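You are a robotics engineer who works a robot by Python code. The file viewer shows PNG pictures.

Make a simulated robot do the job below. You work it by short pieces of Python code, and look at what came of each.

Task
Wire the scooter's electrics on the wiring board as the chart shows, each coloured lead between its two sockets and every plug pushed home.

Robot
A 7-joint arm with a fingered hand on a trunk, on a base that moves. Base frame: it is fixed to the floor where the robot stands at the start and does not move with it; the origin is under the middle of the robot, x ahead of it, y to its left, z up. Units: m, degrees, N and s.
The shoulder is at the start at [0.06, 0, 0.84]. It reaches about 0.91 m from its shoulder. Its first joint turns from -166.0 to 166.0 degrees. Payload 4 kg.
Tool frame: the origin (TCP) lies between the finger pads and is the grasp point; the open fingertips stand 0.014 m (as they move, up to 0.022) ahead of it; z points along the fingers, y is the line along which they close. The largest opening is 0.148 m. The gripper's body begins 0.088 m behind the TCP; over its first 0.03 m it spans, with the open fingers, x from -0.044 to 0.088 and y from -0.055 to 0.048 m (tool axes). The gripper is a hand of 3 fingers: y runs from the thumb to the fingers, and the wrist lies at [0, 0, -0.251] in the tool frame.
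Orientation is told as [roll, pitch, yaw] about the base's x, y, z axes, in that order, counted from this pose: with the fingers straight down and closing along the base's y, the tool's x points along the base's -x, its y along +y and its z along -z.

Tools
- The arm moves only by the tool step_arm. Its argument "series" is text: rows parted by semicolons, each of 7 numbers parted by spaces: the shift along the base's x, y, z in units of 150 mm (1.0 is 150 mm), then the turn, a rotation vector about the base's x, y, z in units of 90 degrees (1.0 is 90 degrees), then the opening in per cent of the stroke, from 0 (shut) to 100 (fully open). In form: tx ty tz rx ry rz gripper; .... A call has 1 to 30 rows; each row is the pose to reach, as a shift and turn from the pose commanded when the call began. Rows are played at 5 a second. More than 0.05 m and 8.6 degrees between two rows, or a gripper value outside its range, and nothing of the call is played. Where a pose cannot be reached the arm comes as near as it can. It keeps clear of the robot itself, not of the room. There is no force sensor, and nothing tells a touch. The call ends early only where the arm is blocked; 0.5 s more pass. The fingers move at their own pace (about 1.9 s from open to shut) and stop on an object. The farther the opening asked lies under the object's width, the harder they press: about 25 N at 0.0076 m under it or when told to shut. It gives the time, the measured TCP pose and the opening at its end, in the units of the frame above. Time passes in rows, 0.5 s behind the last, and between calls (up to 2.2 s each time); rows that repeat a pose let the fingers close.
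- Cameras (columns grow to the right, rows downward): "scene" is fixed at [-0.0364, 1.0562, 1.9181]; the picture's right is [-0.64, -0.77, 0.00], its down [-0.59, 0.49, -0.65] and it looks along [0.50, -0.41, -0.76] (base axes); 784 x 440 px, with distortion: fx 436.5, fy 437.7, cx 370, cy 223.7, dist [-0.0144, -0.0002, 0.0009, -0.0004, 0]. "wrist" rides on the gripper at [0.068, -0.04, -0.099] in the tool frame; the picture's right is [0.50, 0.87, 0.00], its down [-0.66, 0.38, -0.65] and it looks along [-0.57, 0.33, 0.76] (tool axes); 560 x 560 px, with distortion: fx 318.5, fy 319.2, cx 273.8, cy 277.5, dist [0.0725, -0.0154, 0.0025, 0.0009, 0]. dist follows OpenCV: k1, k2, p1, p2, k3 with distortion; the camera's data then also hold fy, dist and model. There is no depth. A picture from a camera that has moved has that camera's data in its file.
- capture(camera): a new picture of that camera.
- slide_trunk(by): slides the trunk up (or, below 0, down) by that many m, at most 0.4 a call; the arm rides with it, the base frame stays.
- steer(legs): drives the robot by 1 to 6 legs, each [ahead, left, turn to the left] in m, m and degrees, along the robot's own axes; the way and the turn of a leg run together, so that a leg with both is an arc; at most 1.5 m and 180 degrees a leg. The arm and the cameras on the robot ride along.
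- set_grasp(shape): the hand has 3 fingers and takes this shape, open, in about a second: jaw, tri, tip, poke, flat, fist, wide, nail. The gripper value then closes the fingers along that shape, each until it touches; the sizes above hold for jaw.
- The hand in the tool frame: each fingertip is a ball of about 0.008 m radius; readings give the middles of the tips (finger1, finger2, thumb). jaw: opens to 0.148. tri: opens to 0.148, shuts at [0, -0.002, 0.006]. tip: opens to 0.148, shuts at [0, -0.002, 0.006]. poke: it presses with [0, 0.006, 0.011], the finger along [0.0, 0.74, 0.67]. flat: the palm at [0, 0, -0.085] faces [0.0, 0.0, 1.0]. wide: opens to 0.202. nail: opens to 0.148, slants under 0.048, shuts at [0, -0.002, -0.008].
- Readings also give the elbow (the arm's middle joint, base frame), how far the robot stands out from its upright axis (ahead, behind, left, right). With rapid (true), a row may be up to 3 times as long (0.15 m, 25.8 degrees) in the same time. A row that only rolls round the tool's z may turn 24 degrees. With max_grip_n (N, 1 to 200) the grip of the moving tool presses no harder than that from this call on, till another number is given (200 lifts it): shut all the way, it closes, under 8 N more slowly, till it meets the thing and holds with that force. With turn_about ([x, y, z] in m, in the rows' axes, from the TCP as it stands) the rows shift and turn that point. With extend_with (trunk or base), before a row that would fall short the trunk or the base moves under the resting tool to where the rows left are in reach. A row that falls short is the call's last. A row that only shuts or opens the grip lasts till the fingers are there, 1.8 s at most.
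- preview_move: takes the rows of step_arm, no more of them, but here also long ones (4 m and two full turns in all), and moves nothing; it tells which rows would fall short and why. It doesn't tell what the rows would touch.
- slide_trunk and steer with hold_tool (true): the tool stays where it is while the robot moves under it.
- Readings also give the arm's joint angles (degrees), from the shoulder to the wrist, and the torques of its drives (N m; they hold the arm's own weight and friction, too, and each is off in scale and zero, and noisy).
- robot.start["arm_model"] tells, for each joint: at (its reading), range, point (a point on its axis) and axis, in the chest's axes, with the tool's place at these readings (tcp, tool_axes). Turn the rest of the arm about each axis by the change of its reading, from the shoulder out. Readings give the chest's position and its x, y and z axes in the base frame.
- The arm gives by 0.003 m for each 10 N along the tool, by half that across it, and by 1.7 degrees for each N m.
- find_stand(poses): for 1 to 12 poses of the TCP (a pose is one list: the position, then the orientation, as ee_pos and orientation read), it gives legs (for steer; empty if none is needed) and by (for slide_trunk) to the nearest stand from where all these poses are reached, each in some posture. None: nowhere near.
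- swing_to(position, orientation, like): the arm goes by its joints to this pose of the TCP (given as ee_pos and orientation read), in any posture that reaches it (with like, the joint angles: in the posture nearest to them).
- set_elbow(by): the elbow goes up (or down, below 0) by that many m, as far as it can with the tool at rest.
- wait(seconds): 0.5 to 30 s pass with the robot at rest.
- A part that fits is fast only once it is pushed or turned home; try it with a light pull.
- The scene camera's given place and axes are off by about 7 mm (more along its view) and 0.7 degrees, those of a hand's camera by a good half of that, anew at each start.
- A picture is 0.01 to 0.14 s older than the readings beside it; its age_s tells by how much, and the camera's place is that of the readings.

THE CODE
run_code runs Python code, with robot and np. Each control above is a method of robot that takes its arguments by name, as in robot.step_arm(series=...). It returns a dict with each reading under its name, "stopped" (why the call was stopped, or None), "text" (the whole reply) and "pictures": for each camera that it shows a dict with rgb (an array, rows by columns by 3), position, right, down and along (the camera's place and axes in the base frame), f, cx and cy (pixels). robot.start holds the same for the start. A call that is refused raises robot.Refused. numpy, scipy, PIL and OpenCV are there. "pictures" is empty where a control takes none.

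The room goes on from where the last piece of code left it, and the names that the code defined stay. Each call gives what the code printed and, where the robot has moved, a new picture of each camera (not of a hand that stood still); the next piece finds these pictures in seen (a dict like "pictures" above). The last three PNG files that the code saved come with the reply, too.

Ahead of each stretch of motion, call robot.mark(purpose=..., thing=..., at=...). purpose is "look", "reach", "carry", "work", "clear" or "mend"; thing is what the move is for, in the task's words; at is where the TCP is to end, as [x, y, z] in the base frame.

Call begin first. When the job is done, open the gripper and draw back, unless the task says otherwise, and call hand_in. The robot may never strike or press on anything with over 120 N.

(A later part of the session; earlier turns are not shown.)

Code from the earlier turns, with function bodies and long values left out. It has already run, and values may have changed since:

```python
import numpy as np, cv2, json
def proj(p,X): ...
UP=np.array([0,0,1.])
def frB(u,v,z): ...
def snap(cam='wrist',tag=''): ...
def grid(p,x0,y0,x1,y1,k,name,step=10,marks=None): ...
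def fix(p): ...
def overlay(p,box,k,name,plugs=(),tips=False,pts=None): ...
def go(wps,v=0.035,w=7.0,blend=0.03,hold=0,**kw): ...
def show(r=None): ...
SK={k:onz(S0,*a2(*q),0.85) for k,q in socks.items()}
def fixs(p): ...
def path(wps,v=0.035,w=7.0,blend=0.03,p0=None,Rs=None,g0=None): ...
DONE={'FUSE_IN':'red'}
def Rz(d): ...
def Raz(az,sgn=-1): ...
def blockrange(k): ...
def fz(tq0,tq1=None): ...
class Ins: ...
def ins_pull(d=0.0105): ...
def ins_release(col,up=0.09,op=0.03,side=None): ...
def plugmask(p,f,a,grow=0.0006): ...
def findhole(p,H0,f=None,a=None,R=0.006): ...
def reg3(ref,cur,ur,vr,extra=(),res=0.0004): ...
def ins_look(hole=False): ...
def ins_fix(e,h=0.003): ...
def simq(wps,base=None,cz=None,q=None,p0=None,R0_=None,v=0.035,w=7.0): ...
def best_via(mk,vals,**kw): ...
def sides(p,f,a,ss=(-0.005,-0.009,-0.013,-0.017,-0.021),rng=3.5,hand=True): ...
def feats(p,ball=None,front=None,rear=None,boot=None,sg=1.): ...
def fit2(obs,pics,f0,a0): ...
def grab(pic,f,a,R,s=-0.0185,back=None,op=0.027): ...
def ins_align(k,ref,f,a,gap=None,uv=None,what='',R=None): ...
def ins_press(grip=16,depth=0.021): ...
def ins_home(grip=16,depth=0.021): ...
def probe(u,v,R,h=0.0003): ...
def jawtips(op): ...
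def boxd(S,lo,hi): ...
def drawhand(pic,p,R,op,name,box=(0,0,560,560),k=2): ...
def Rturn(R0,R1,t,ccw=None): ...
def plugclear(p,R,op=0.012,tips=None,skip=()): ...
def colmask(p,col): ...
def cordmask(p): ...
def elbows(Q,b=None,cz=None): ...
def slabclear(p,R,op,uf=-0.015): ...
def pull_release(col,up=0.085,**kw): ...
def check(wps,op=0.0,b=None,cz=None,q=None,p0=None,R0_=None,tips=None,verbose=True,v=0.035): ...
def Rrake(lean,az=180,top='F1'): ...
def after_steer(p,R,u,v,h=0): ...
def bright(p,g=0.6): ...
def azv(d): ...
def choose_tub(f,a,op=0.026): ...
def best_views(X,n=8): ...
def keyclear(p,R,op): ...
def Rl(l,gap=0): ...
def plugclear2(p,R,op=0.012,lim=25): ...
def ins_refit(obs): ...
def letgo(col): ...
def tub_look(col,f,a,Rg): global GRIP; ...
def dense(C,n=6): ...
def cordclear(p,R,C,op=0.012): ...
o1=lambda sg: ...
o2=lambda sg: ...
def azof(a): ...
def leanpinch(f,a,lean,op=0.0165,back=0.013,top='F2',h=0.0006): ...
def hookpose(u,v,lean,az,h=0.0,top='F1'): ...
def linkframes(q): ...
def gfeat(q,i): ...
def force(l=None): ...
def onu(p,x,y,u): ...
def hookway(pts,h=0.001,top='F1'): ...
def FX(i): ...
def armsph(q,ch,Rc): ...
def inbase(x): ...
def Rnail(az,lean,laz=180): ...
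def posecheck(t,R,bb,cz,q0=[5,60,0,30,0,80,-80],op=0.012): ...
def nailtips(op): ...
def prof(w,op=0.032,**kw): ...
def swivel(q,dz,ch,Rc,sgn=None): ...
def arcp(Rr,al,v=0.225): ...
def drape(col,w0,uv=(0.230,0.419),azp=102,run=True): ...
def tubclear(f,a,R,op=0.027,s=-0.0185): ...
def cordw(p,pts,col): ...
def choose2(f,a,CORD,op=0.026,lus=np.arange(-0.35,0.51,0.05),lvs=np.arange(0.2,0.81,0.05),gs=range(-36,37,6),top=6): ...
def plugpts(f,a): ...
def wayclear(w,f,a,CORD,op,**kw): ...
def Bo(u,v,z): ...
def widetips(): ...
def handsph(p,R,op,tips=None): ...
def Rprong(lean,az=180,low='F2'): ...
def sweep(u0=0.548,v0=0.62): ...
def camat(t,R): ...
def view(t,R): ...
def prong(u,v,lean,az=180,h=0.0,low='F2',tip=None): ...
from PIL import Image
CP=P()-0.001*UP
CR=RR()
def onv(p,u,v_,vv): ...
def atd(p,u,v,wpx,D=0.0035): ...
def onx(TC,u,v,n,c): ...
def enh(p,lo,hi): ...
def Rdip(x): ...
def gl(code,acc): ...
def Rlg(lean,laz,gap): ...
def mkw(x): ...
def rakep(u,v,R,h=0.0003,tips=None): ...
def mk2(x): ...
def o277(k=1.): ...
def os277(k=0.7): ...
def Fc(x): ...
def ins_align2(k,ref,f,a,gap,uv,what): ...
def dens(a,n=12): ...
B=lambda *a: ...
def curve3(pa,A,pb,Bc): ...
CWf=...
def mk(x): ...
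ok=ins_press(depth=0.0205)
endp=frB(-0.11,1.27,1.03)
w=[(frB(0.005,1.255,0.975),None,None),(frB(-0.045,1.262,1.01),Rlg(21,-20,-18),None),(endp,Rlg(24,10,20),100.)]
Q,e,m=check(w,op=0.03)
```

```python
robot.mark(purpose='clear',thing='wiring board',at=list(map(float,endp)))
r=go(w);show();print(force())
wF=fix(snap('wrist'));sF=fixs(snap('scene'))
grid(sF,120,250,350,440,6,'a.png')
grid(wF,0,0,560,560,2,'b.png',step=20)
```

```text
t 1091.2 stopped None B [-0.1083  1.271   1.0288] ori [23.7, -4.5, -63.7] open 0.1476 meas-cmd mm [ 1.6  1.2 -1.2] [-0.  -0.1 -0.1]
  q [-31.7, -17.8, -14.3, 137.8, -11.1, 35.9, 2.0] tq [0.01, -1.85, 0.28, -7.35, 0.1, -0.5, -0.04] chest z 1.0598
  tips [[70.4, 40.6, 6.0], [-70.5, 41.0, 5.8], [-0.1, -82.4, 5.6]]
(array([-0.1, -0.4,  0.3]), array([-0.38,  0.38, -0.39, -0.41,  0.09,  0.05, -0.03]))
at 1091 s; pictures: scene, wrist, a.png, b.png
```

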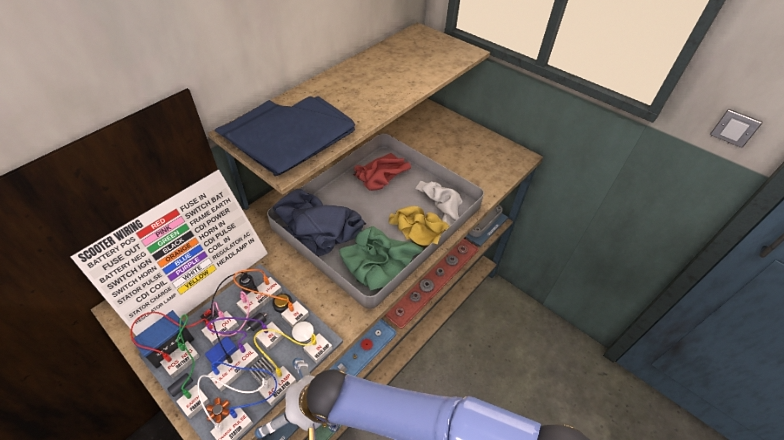

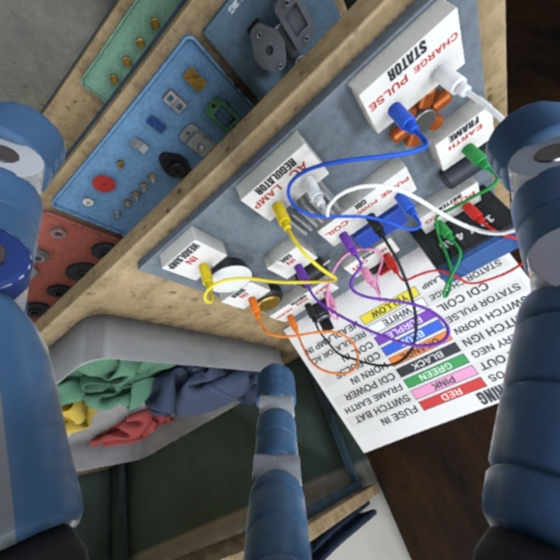

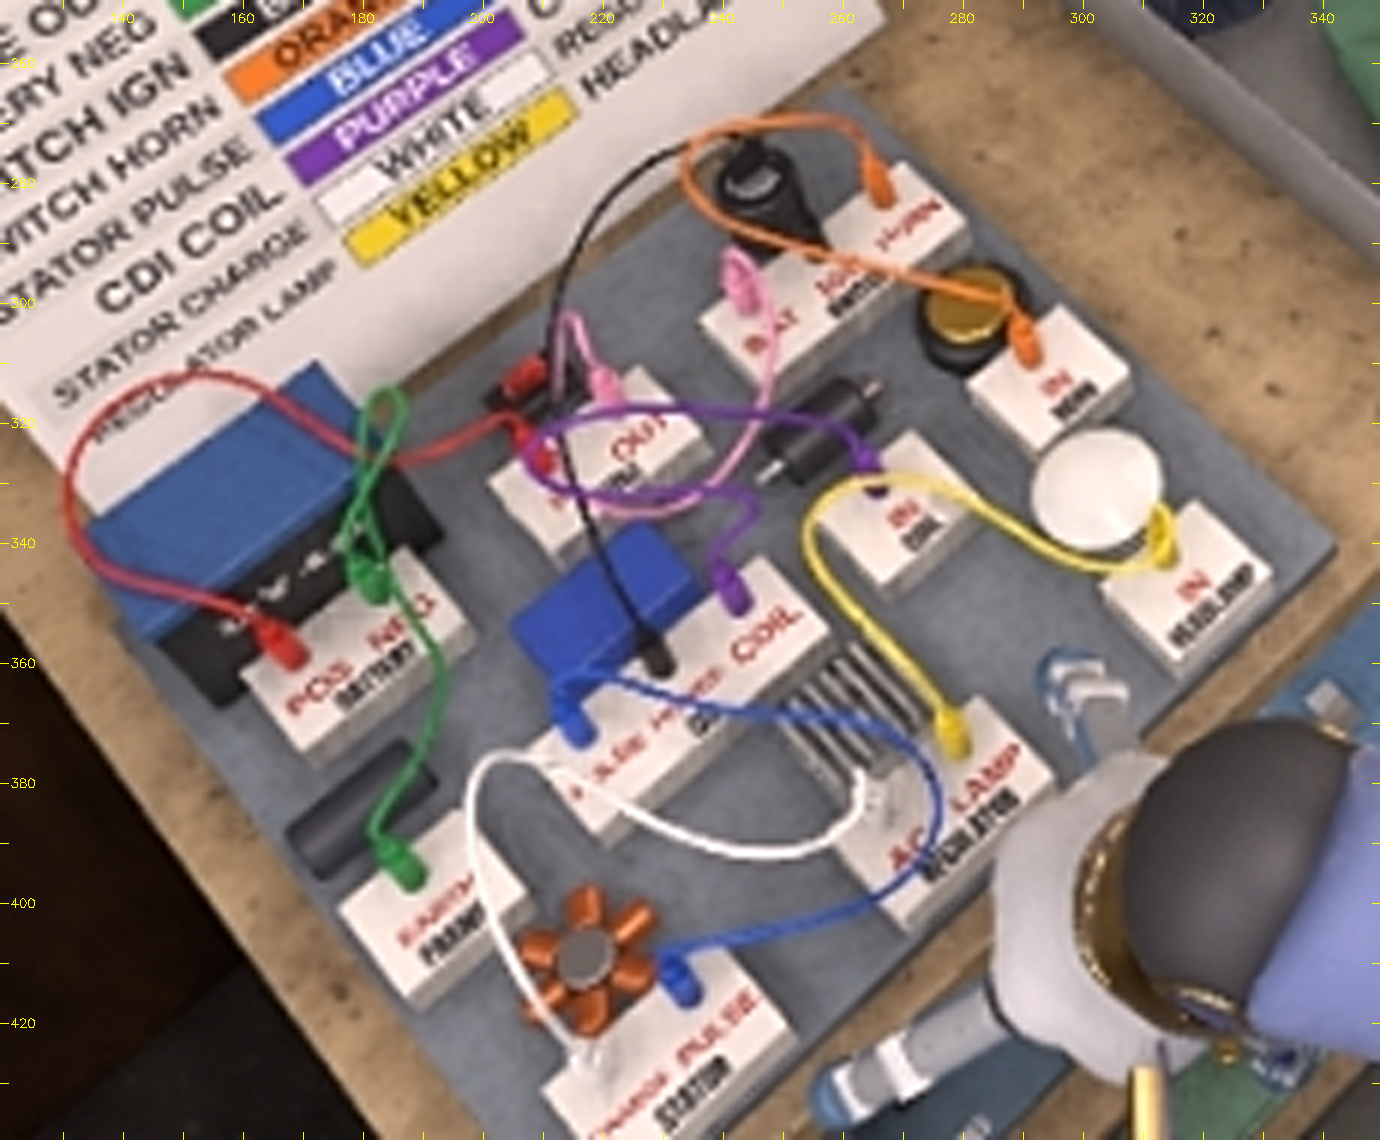

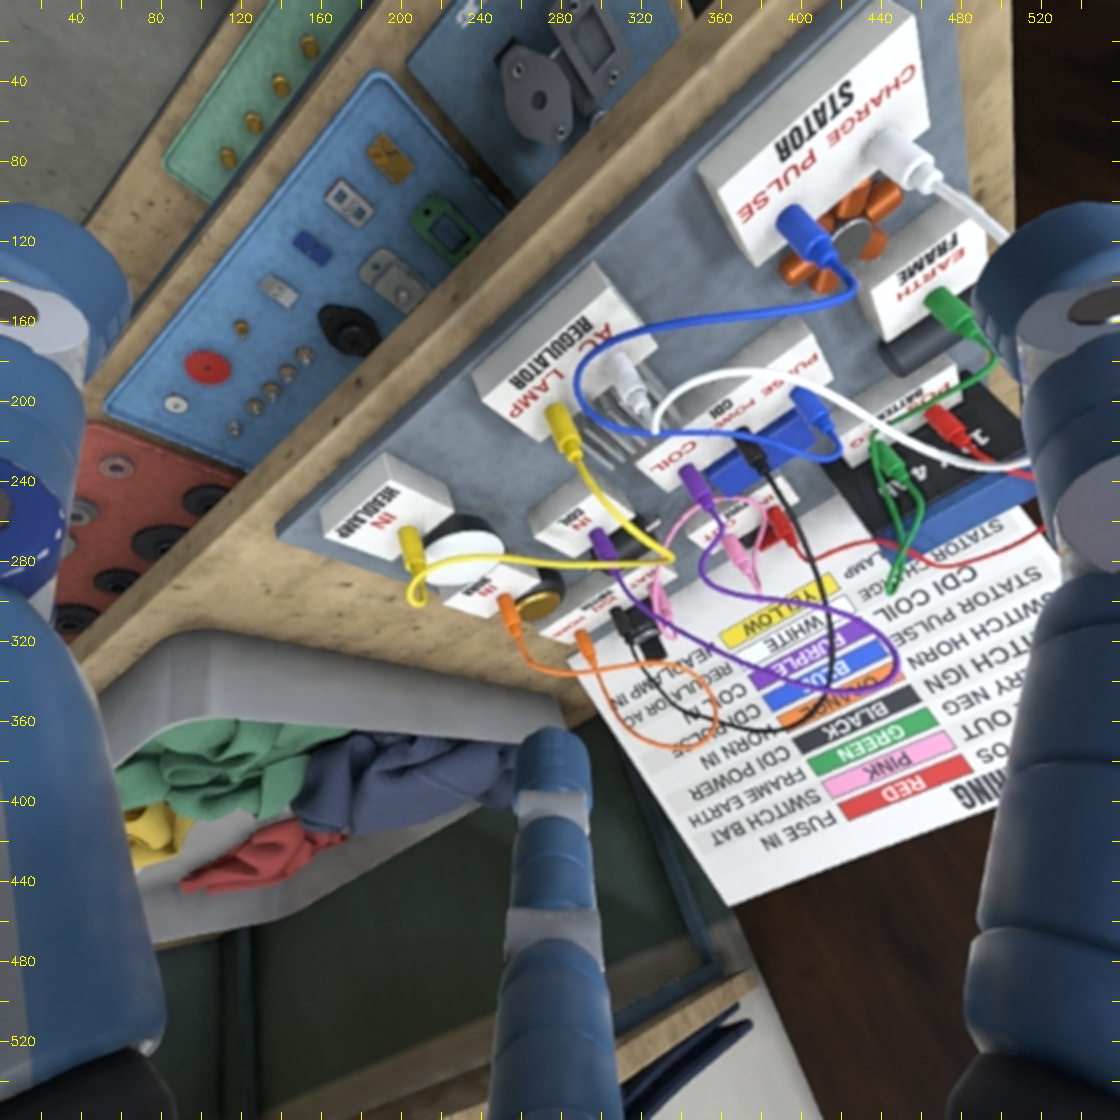

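```python
tiles=[]
for k in DONE:
    c=proj(wF,SK[k]+0.015*UP)[0].astype(int);b=(c[0]-24,c[1]-24,c[0]+24,c[1]+24)
    raw=grid(wF,*b,6,None,step=1000);t=overlay(wF,b,6,None,plugs=[(SK[k],-UP)])
    t=(0.5*t+0.5*raw).astype(np.uint8).copy();cv2.putText(t,k+' '+DONE[k],(4,280),0,0.55,(0,255,255),2);tiles.append(t)
print(len(tiles),DONE)
Image.fromarray(np.vstack([np.hstack(tiles[i:i+6]) for i in (0,6,12)])).save('a.png')
Image.fromarray(np.rot90(grid(wF,190,160,540,460,4,None,step=1000),2).copy()).save('b.png')
grid(sF,65,165,275,340,6,'c.png',step=1000)
```

```text
18 {'FUSE_IN': 'red', 'BAT_POS': 'red', 'EARTH': 'green', 'BAT_NEG': 'green', 'CDI_PULSE': 'blue', 'ST_PULSE': 'blue', 'SW_BAT': 'pink', 'FUSE_OUT': 'pink', 'CDI_POWER': 'black', 'SW_IGN': 'black', 'CDI_COIL': 'purple', 'COIL_IN': 'purple', 'HORN_IN': 'orange', 'SW_HORN': 'orange', 'REG_AC': 'white', 'ST_CHARGE': 'white', 'LAMP_IN': 'yellow', 'REG_LAMP': 'yellow'}
at 1091 s; pictures: a.png, b.png, c.png
```

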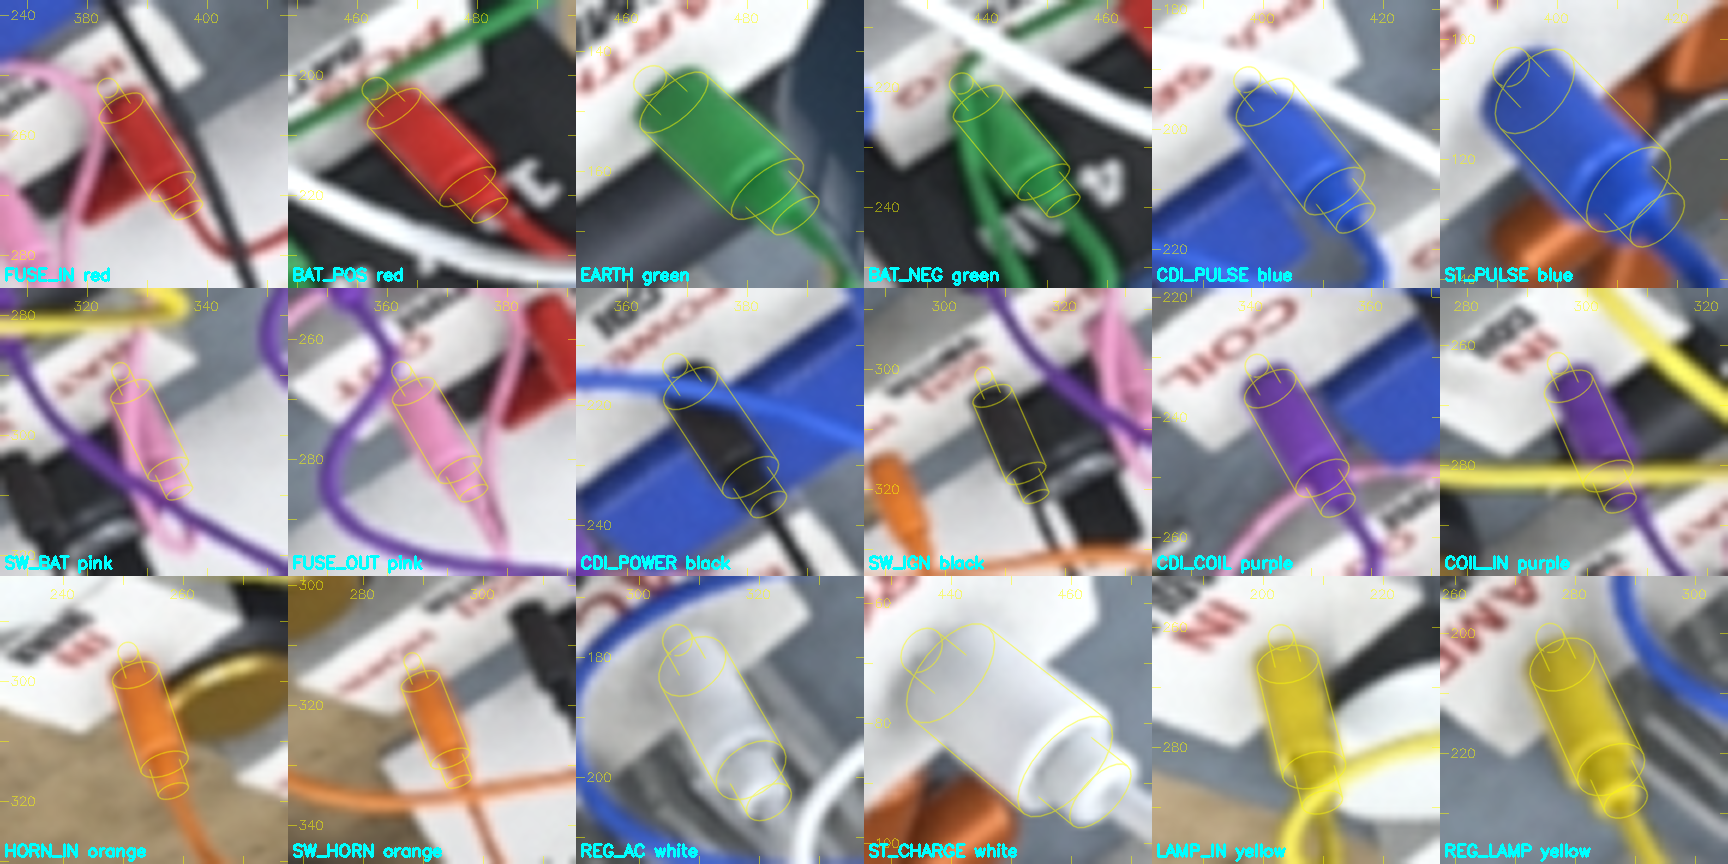

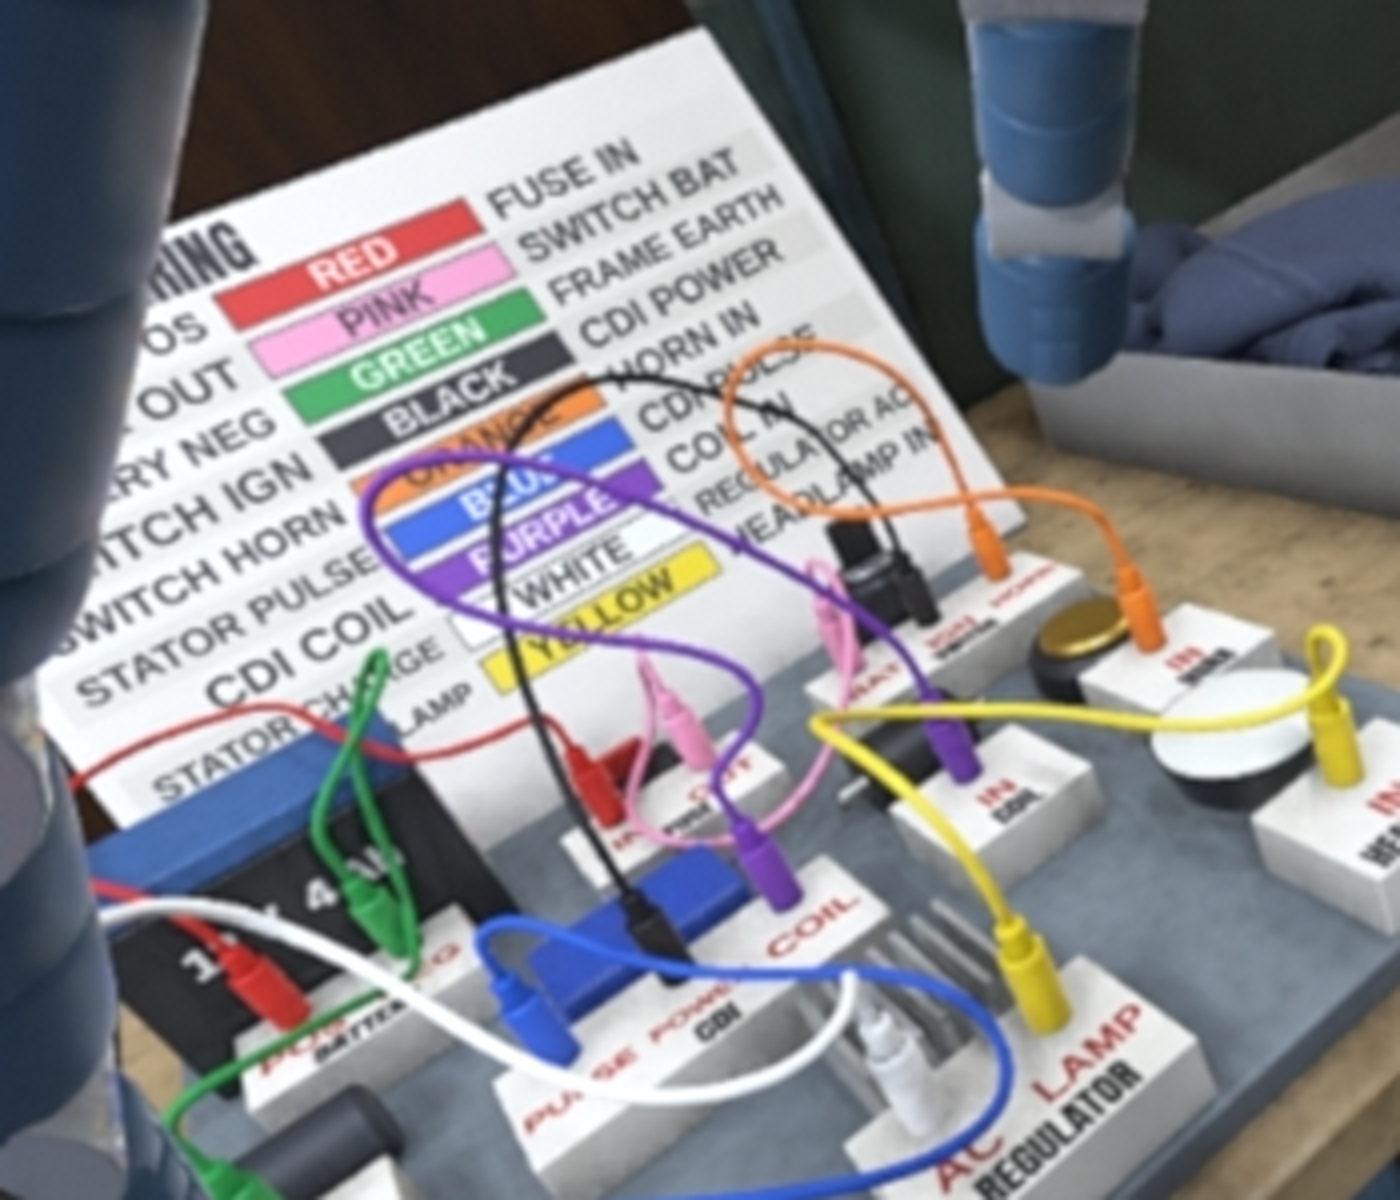

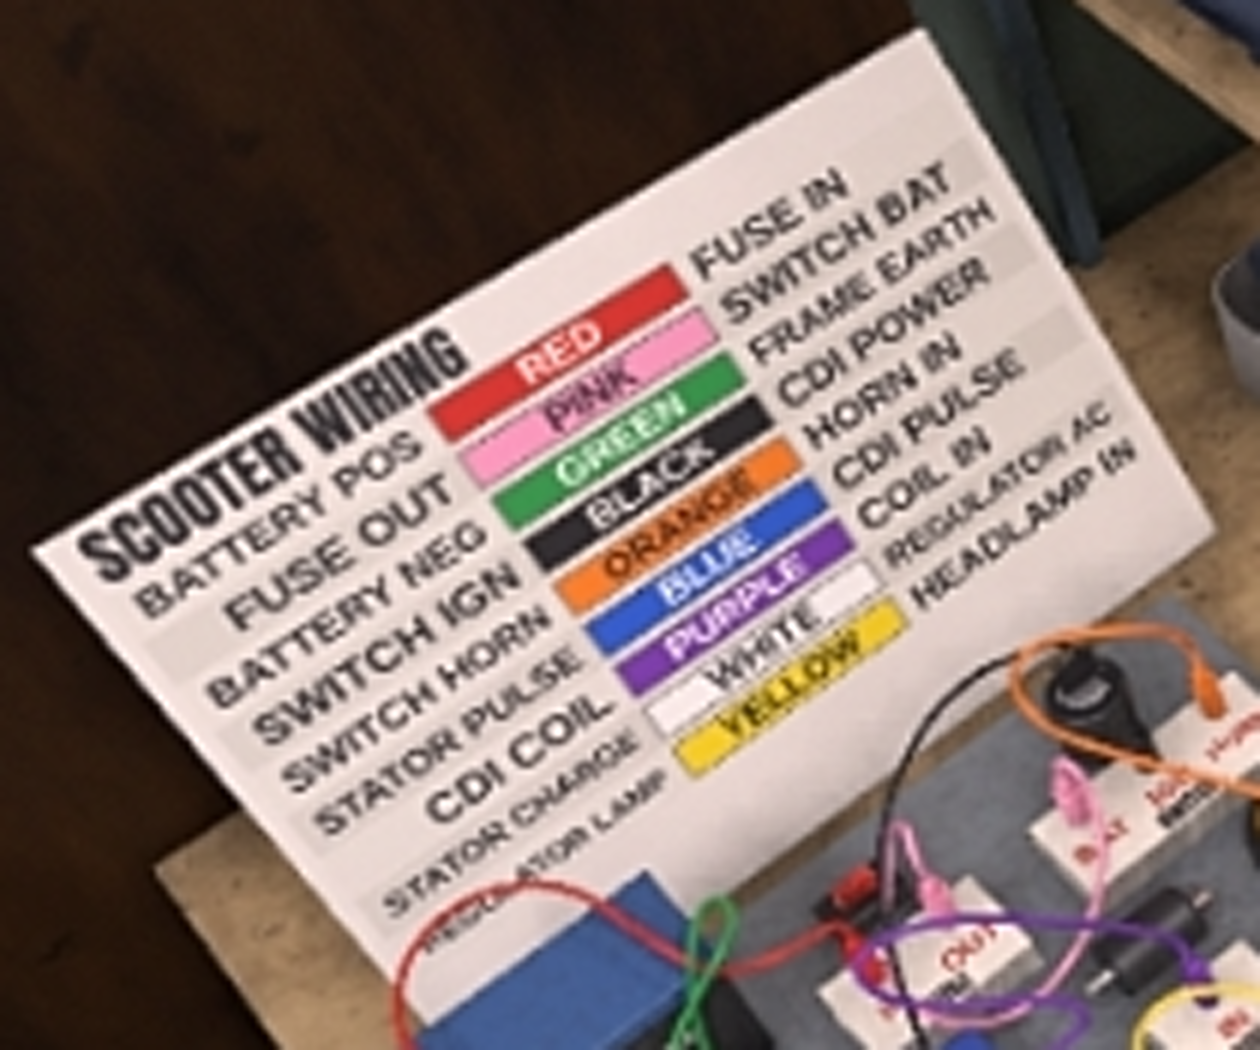

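```python
A=robot.start['pictures']['scene']['rgb'];Bq=sF['rgb']
D=np.abs(cv2.GaussianBlur(A,(3,3),0).astype(int)-cv2.GaussianBlur(Bq,(3,3),0).astype(int)).max(2);D=np.clip(D*3,0,255).astype(np.uint8)
Image.fromarray(np.vstack([np.hstack([A,Bq]),np.hstack([np.dstack([D]*3),np.zeros_like(A)])])).save('a.png')
```

```text
at 1091 s; pictures: a.png
```

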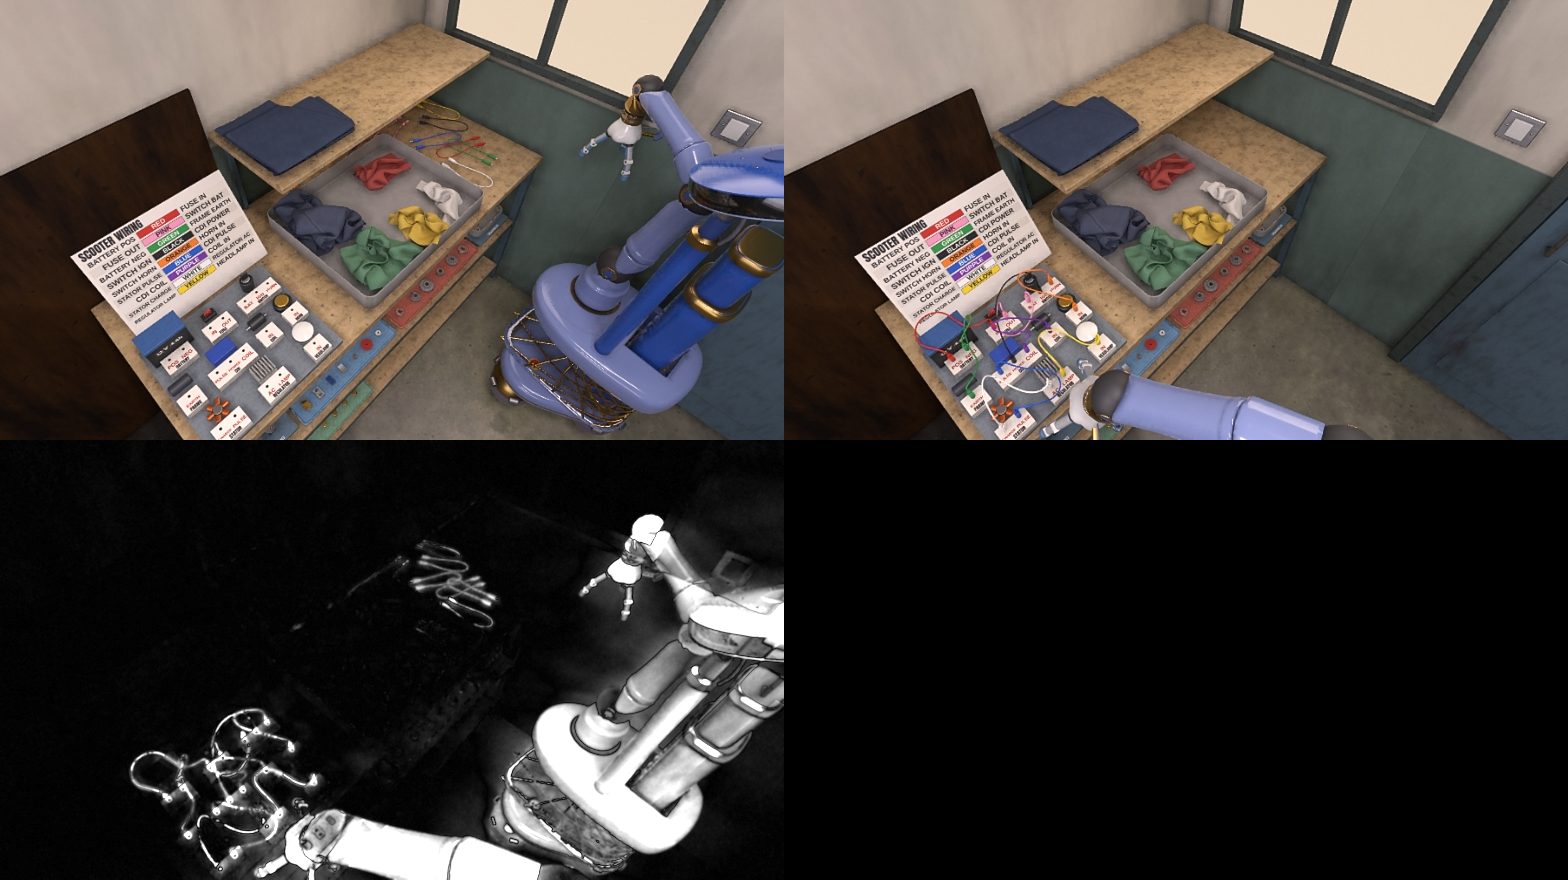

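```python
Image.fromarray(np.vstack([grid(A,270,90,470,210,6,None),grid(Bq,270,90,470,210,6,None)])).save('a.png')
```

```text
at 1091 s; pictures: a.png
```

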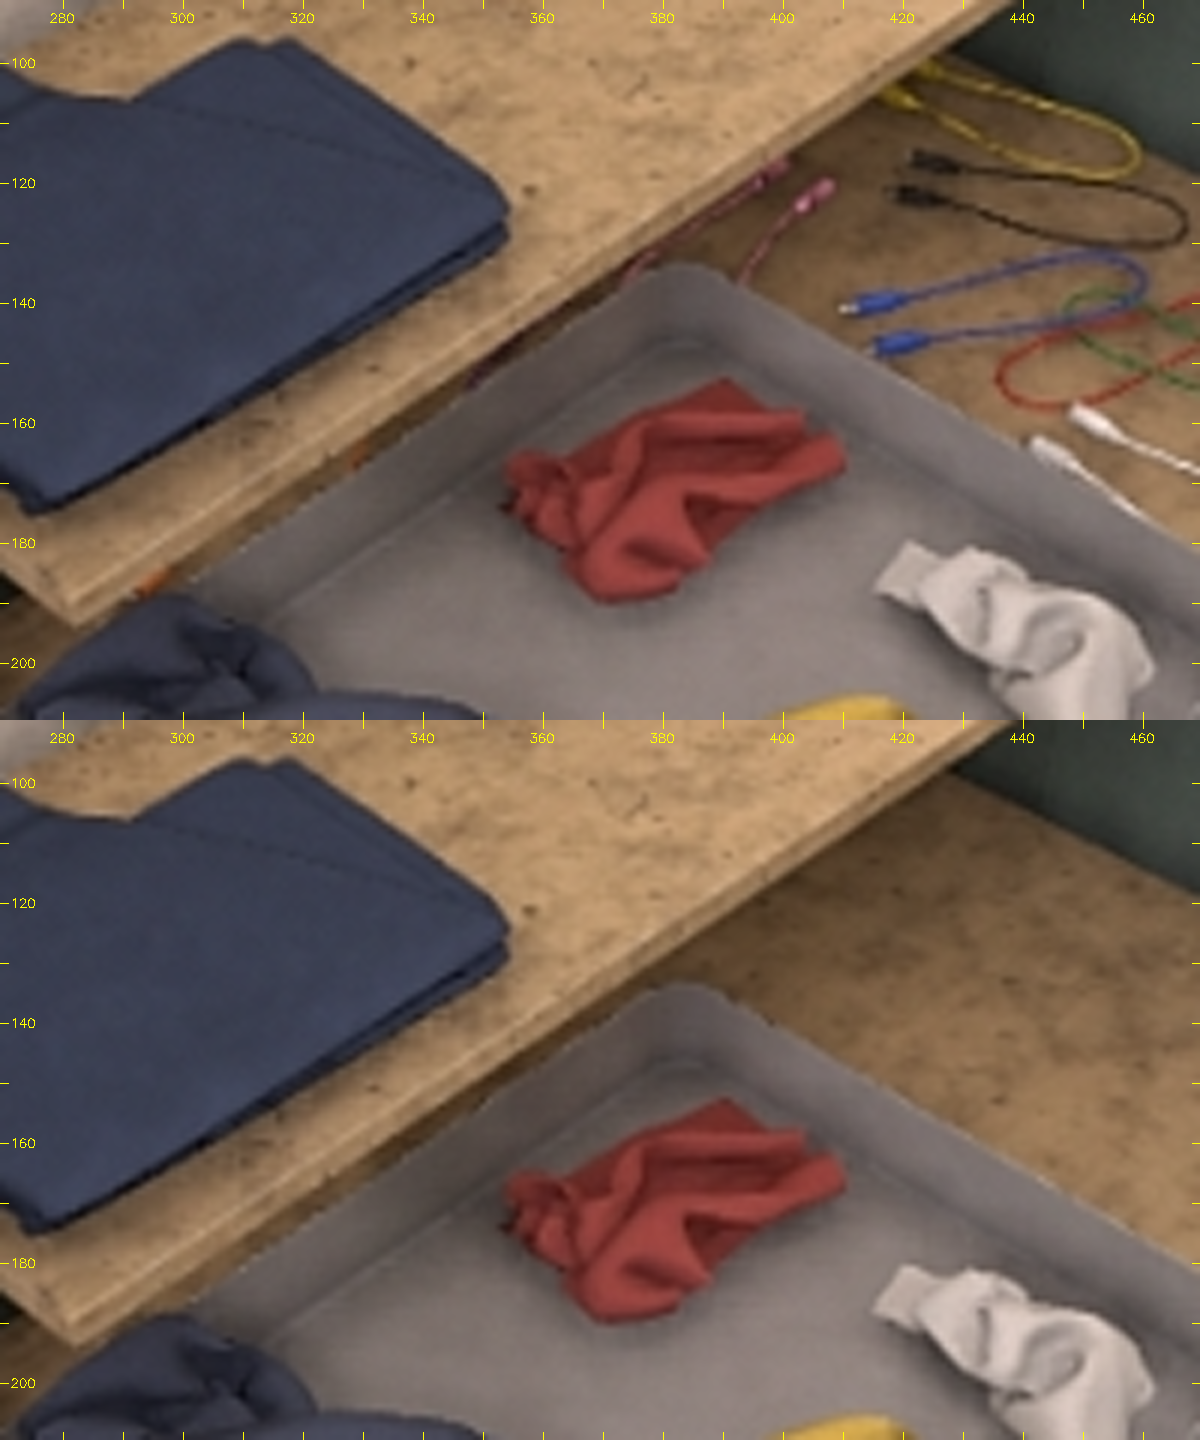

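Request:
hand_in()

```text
Handed in.
```

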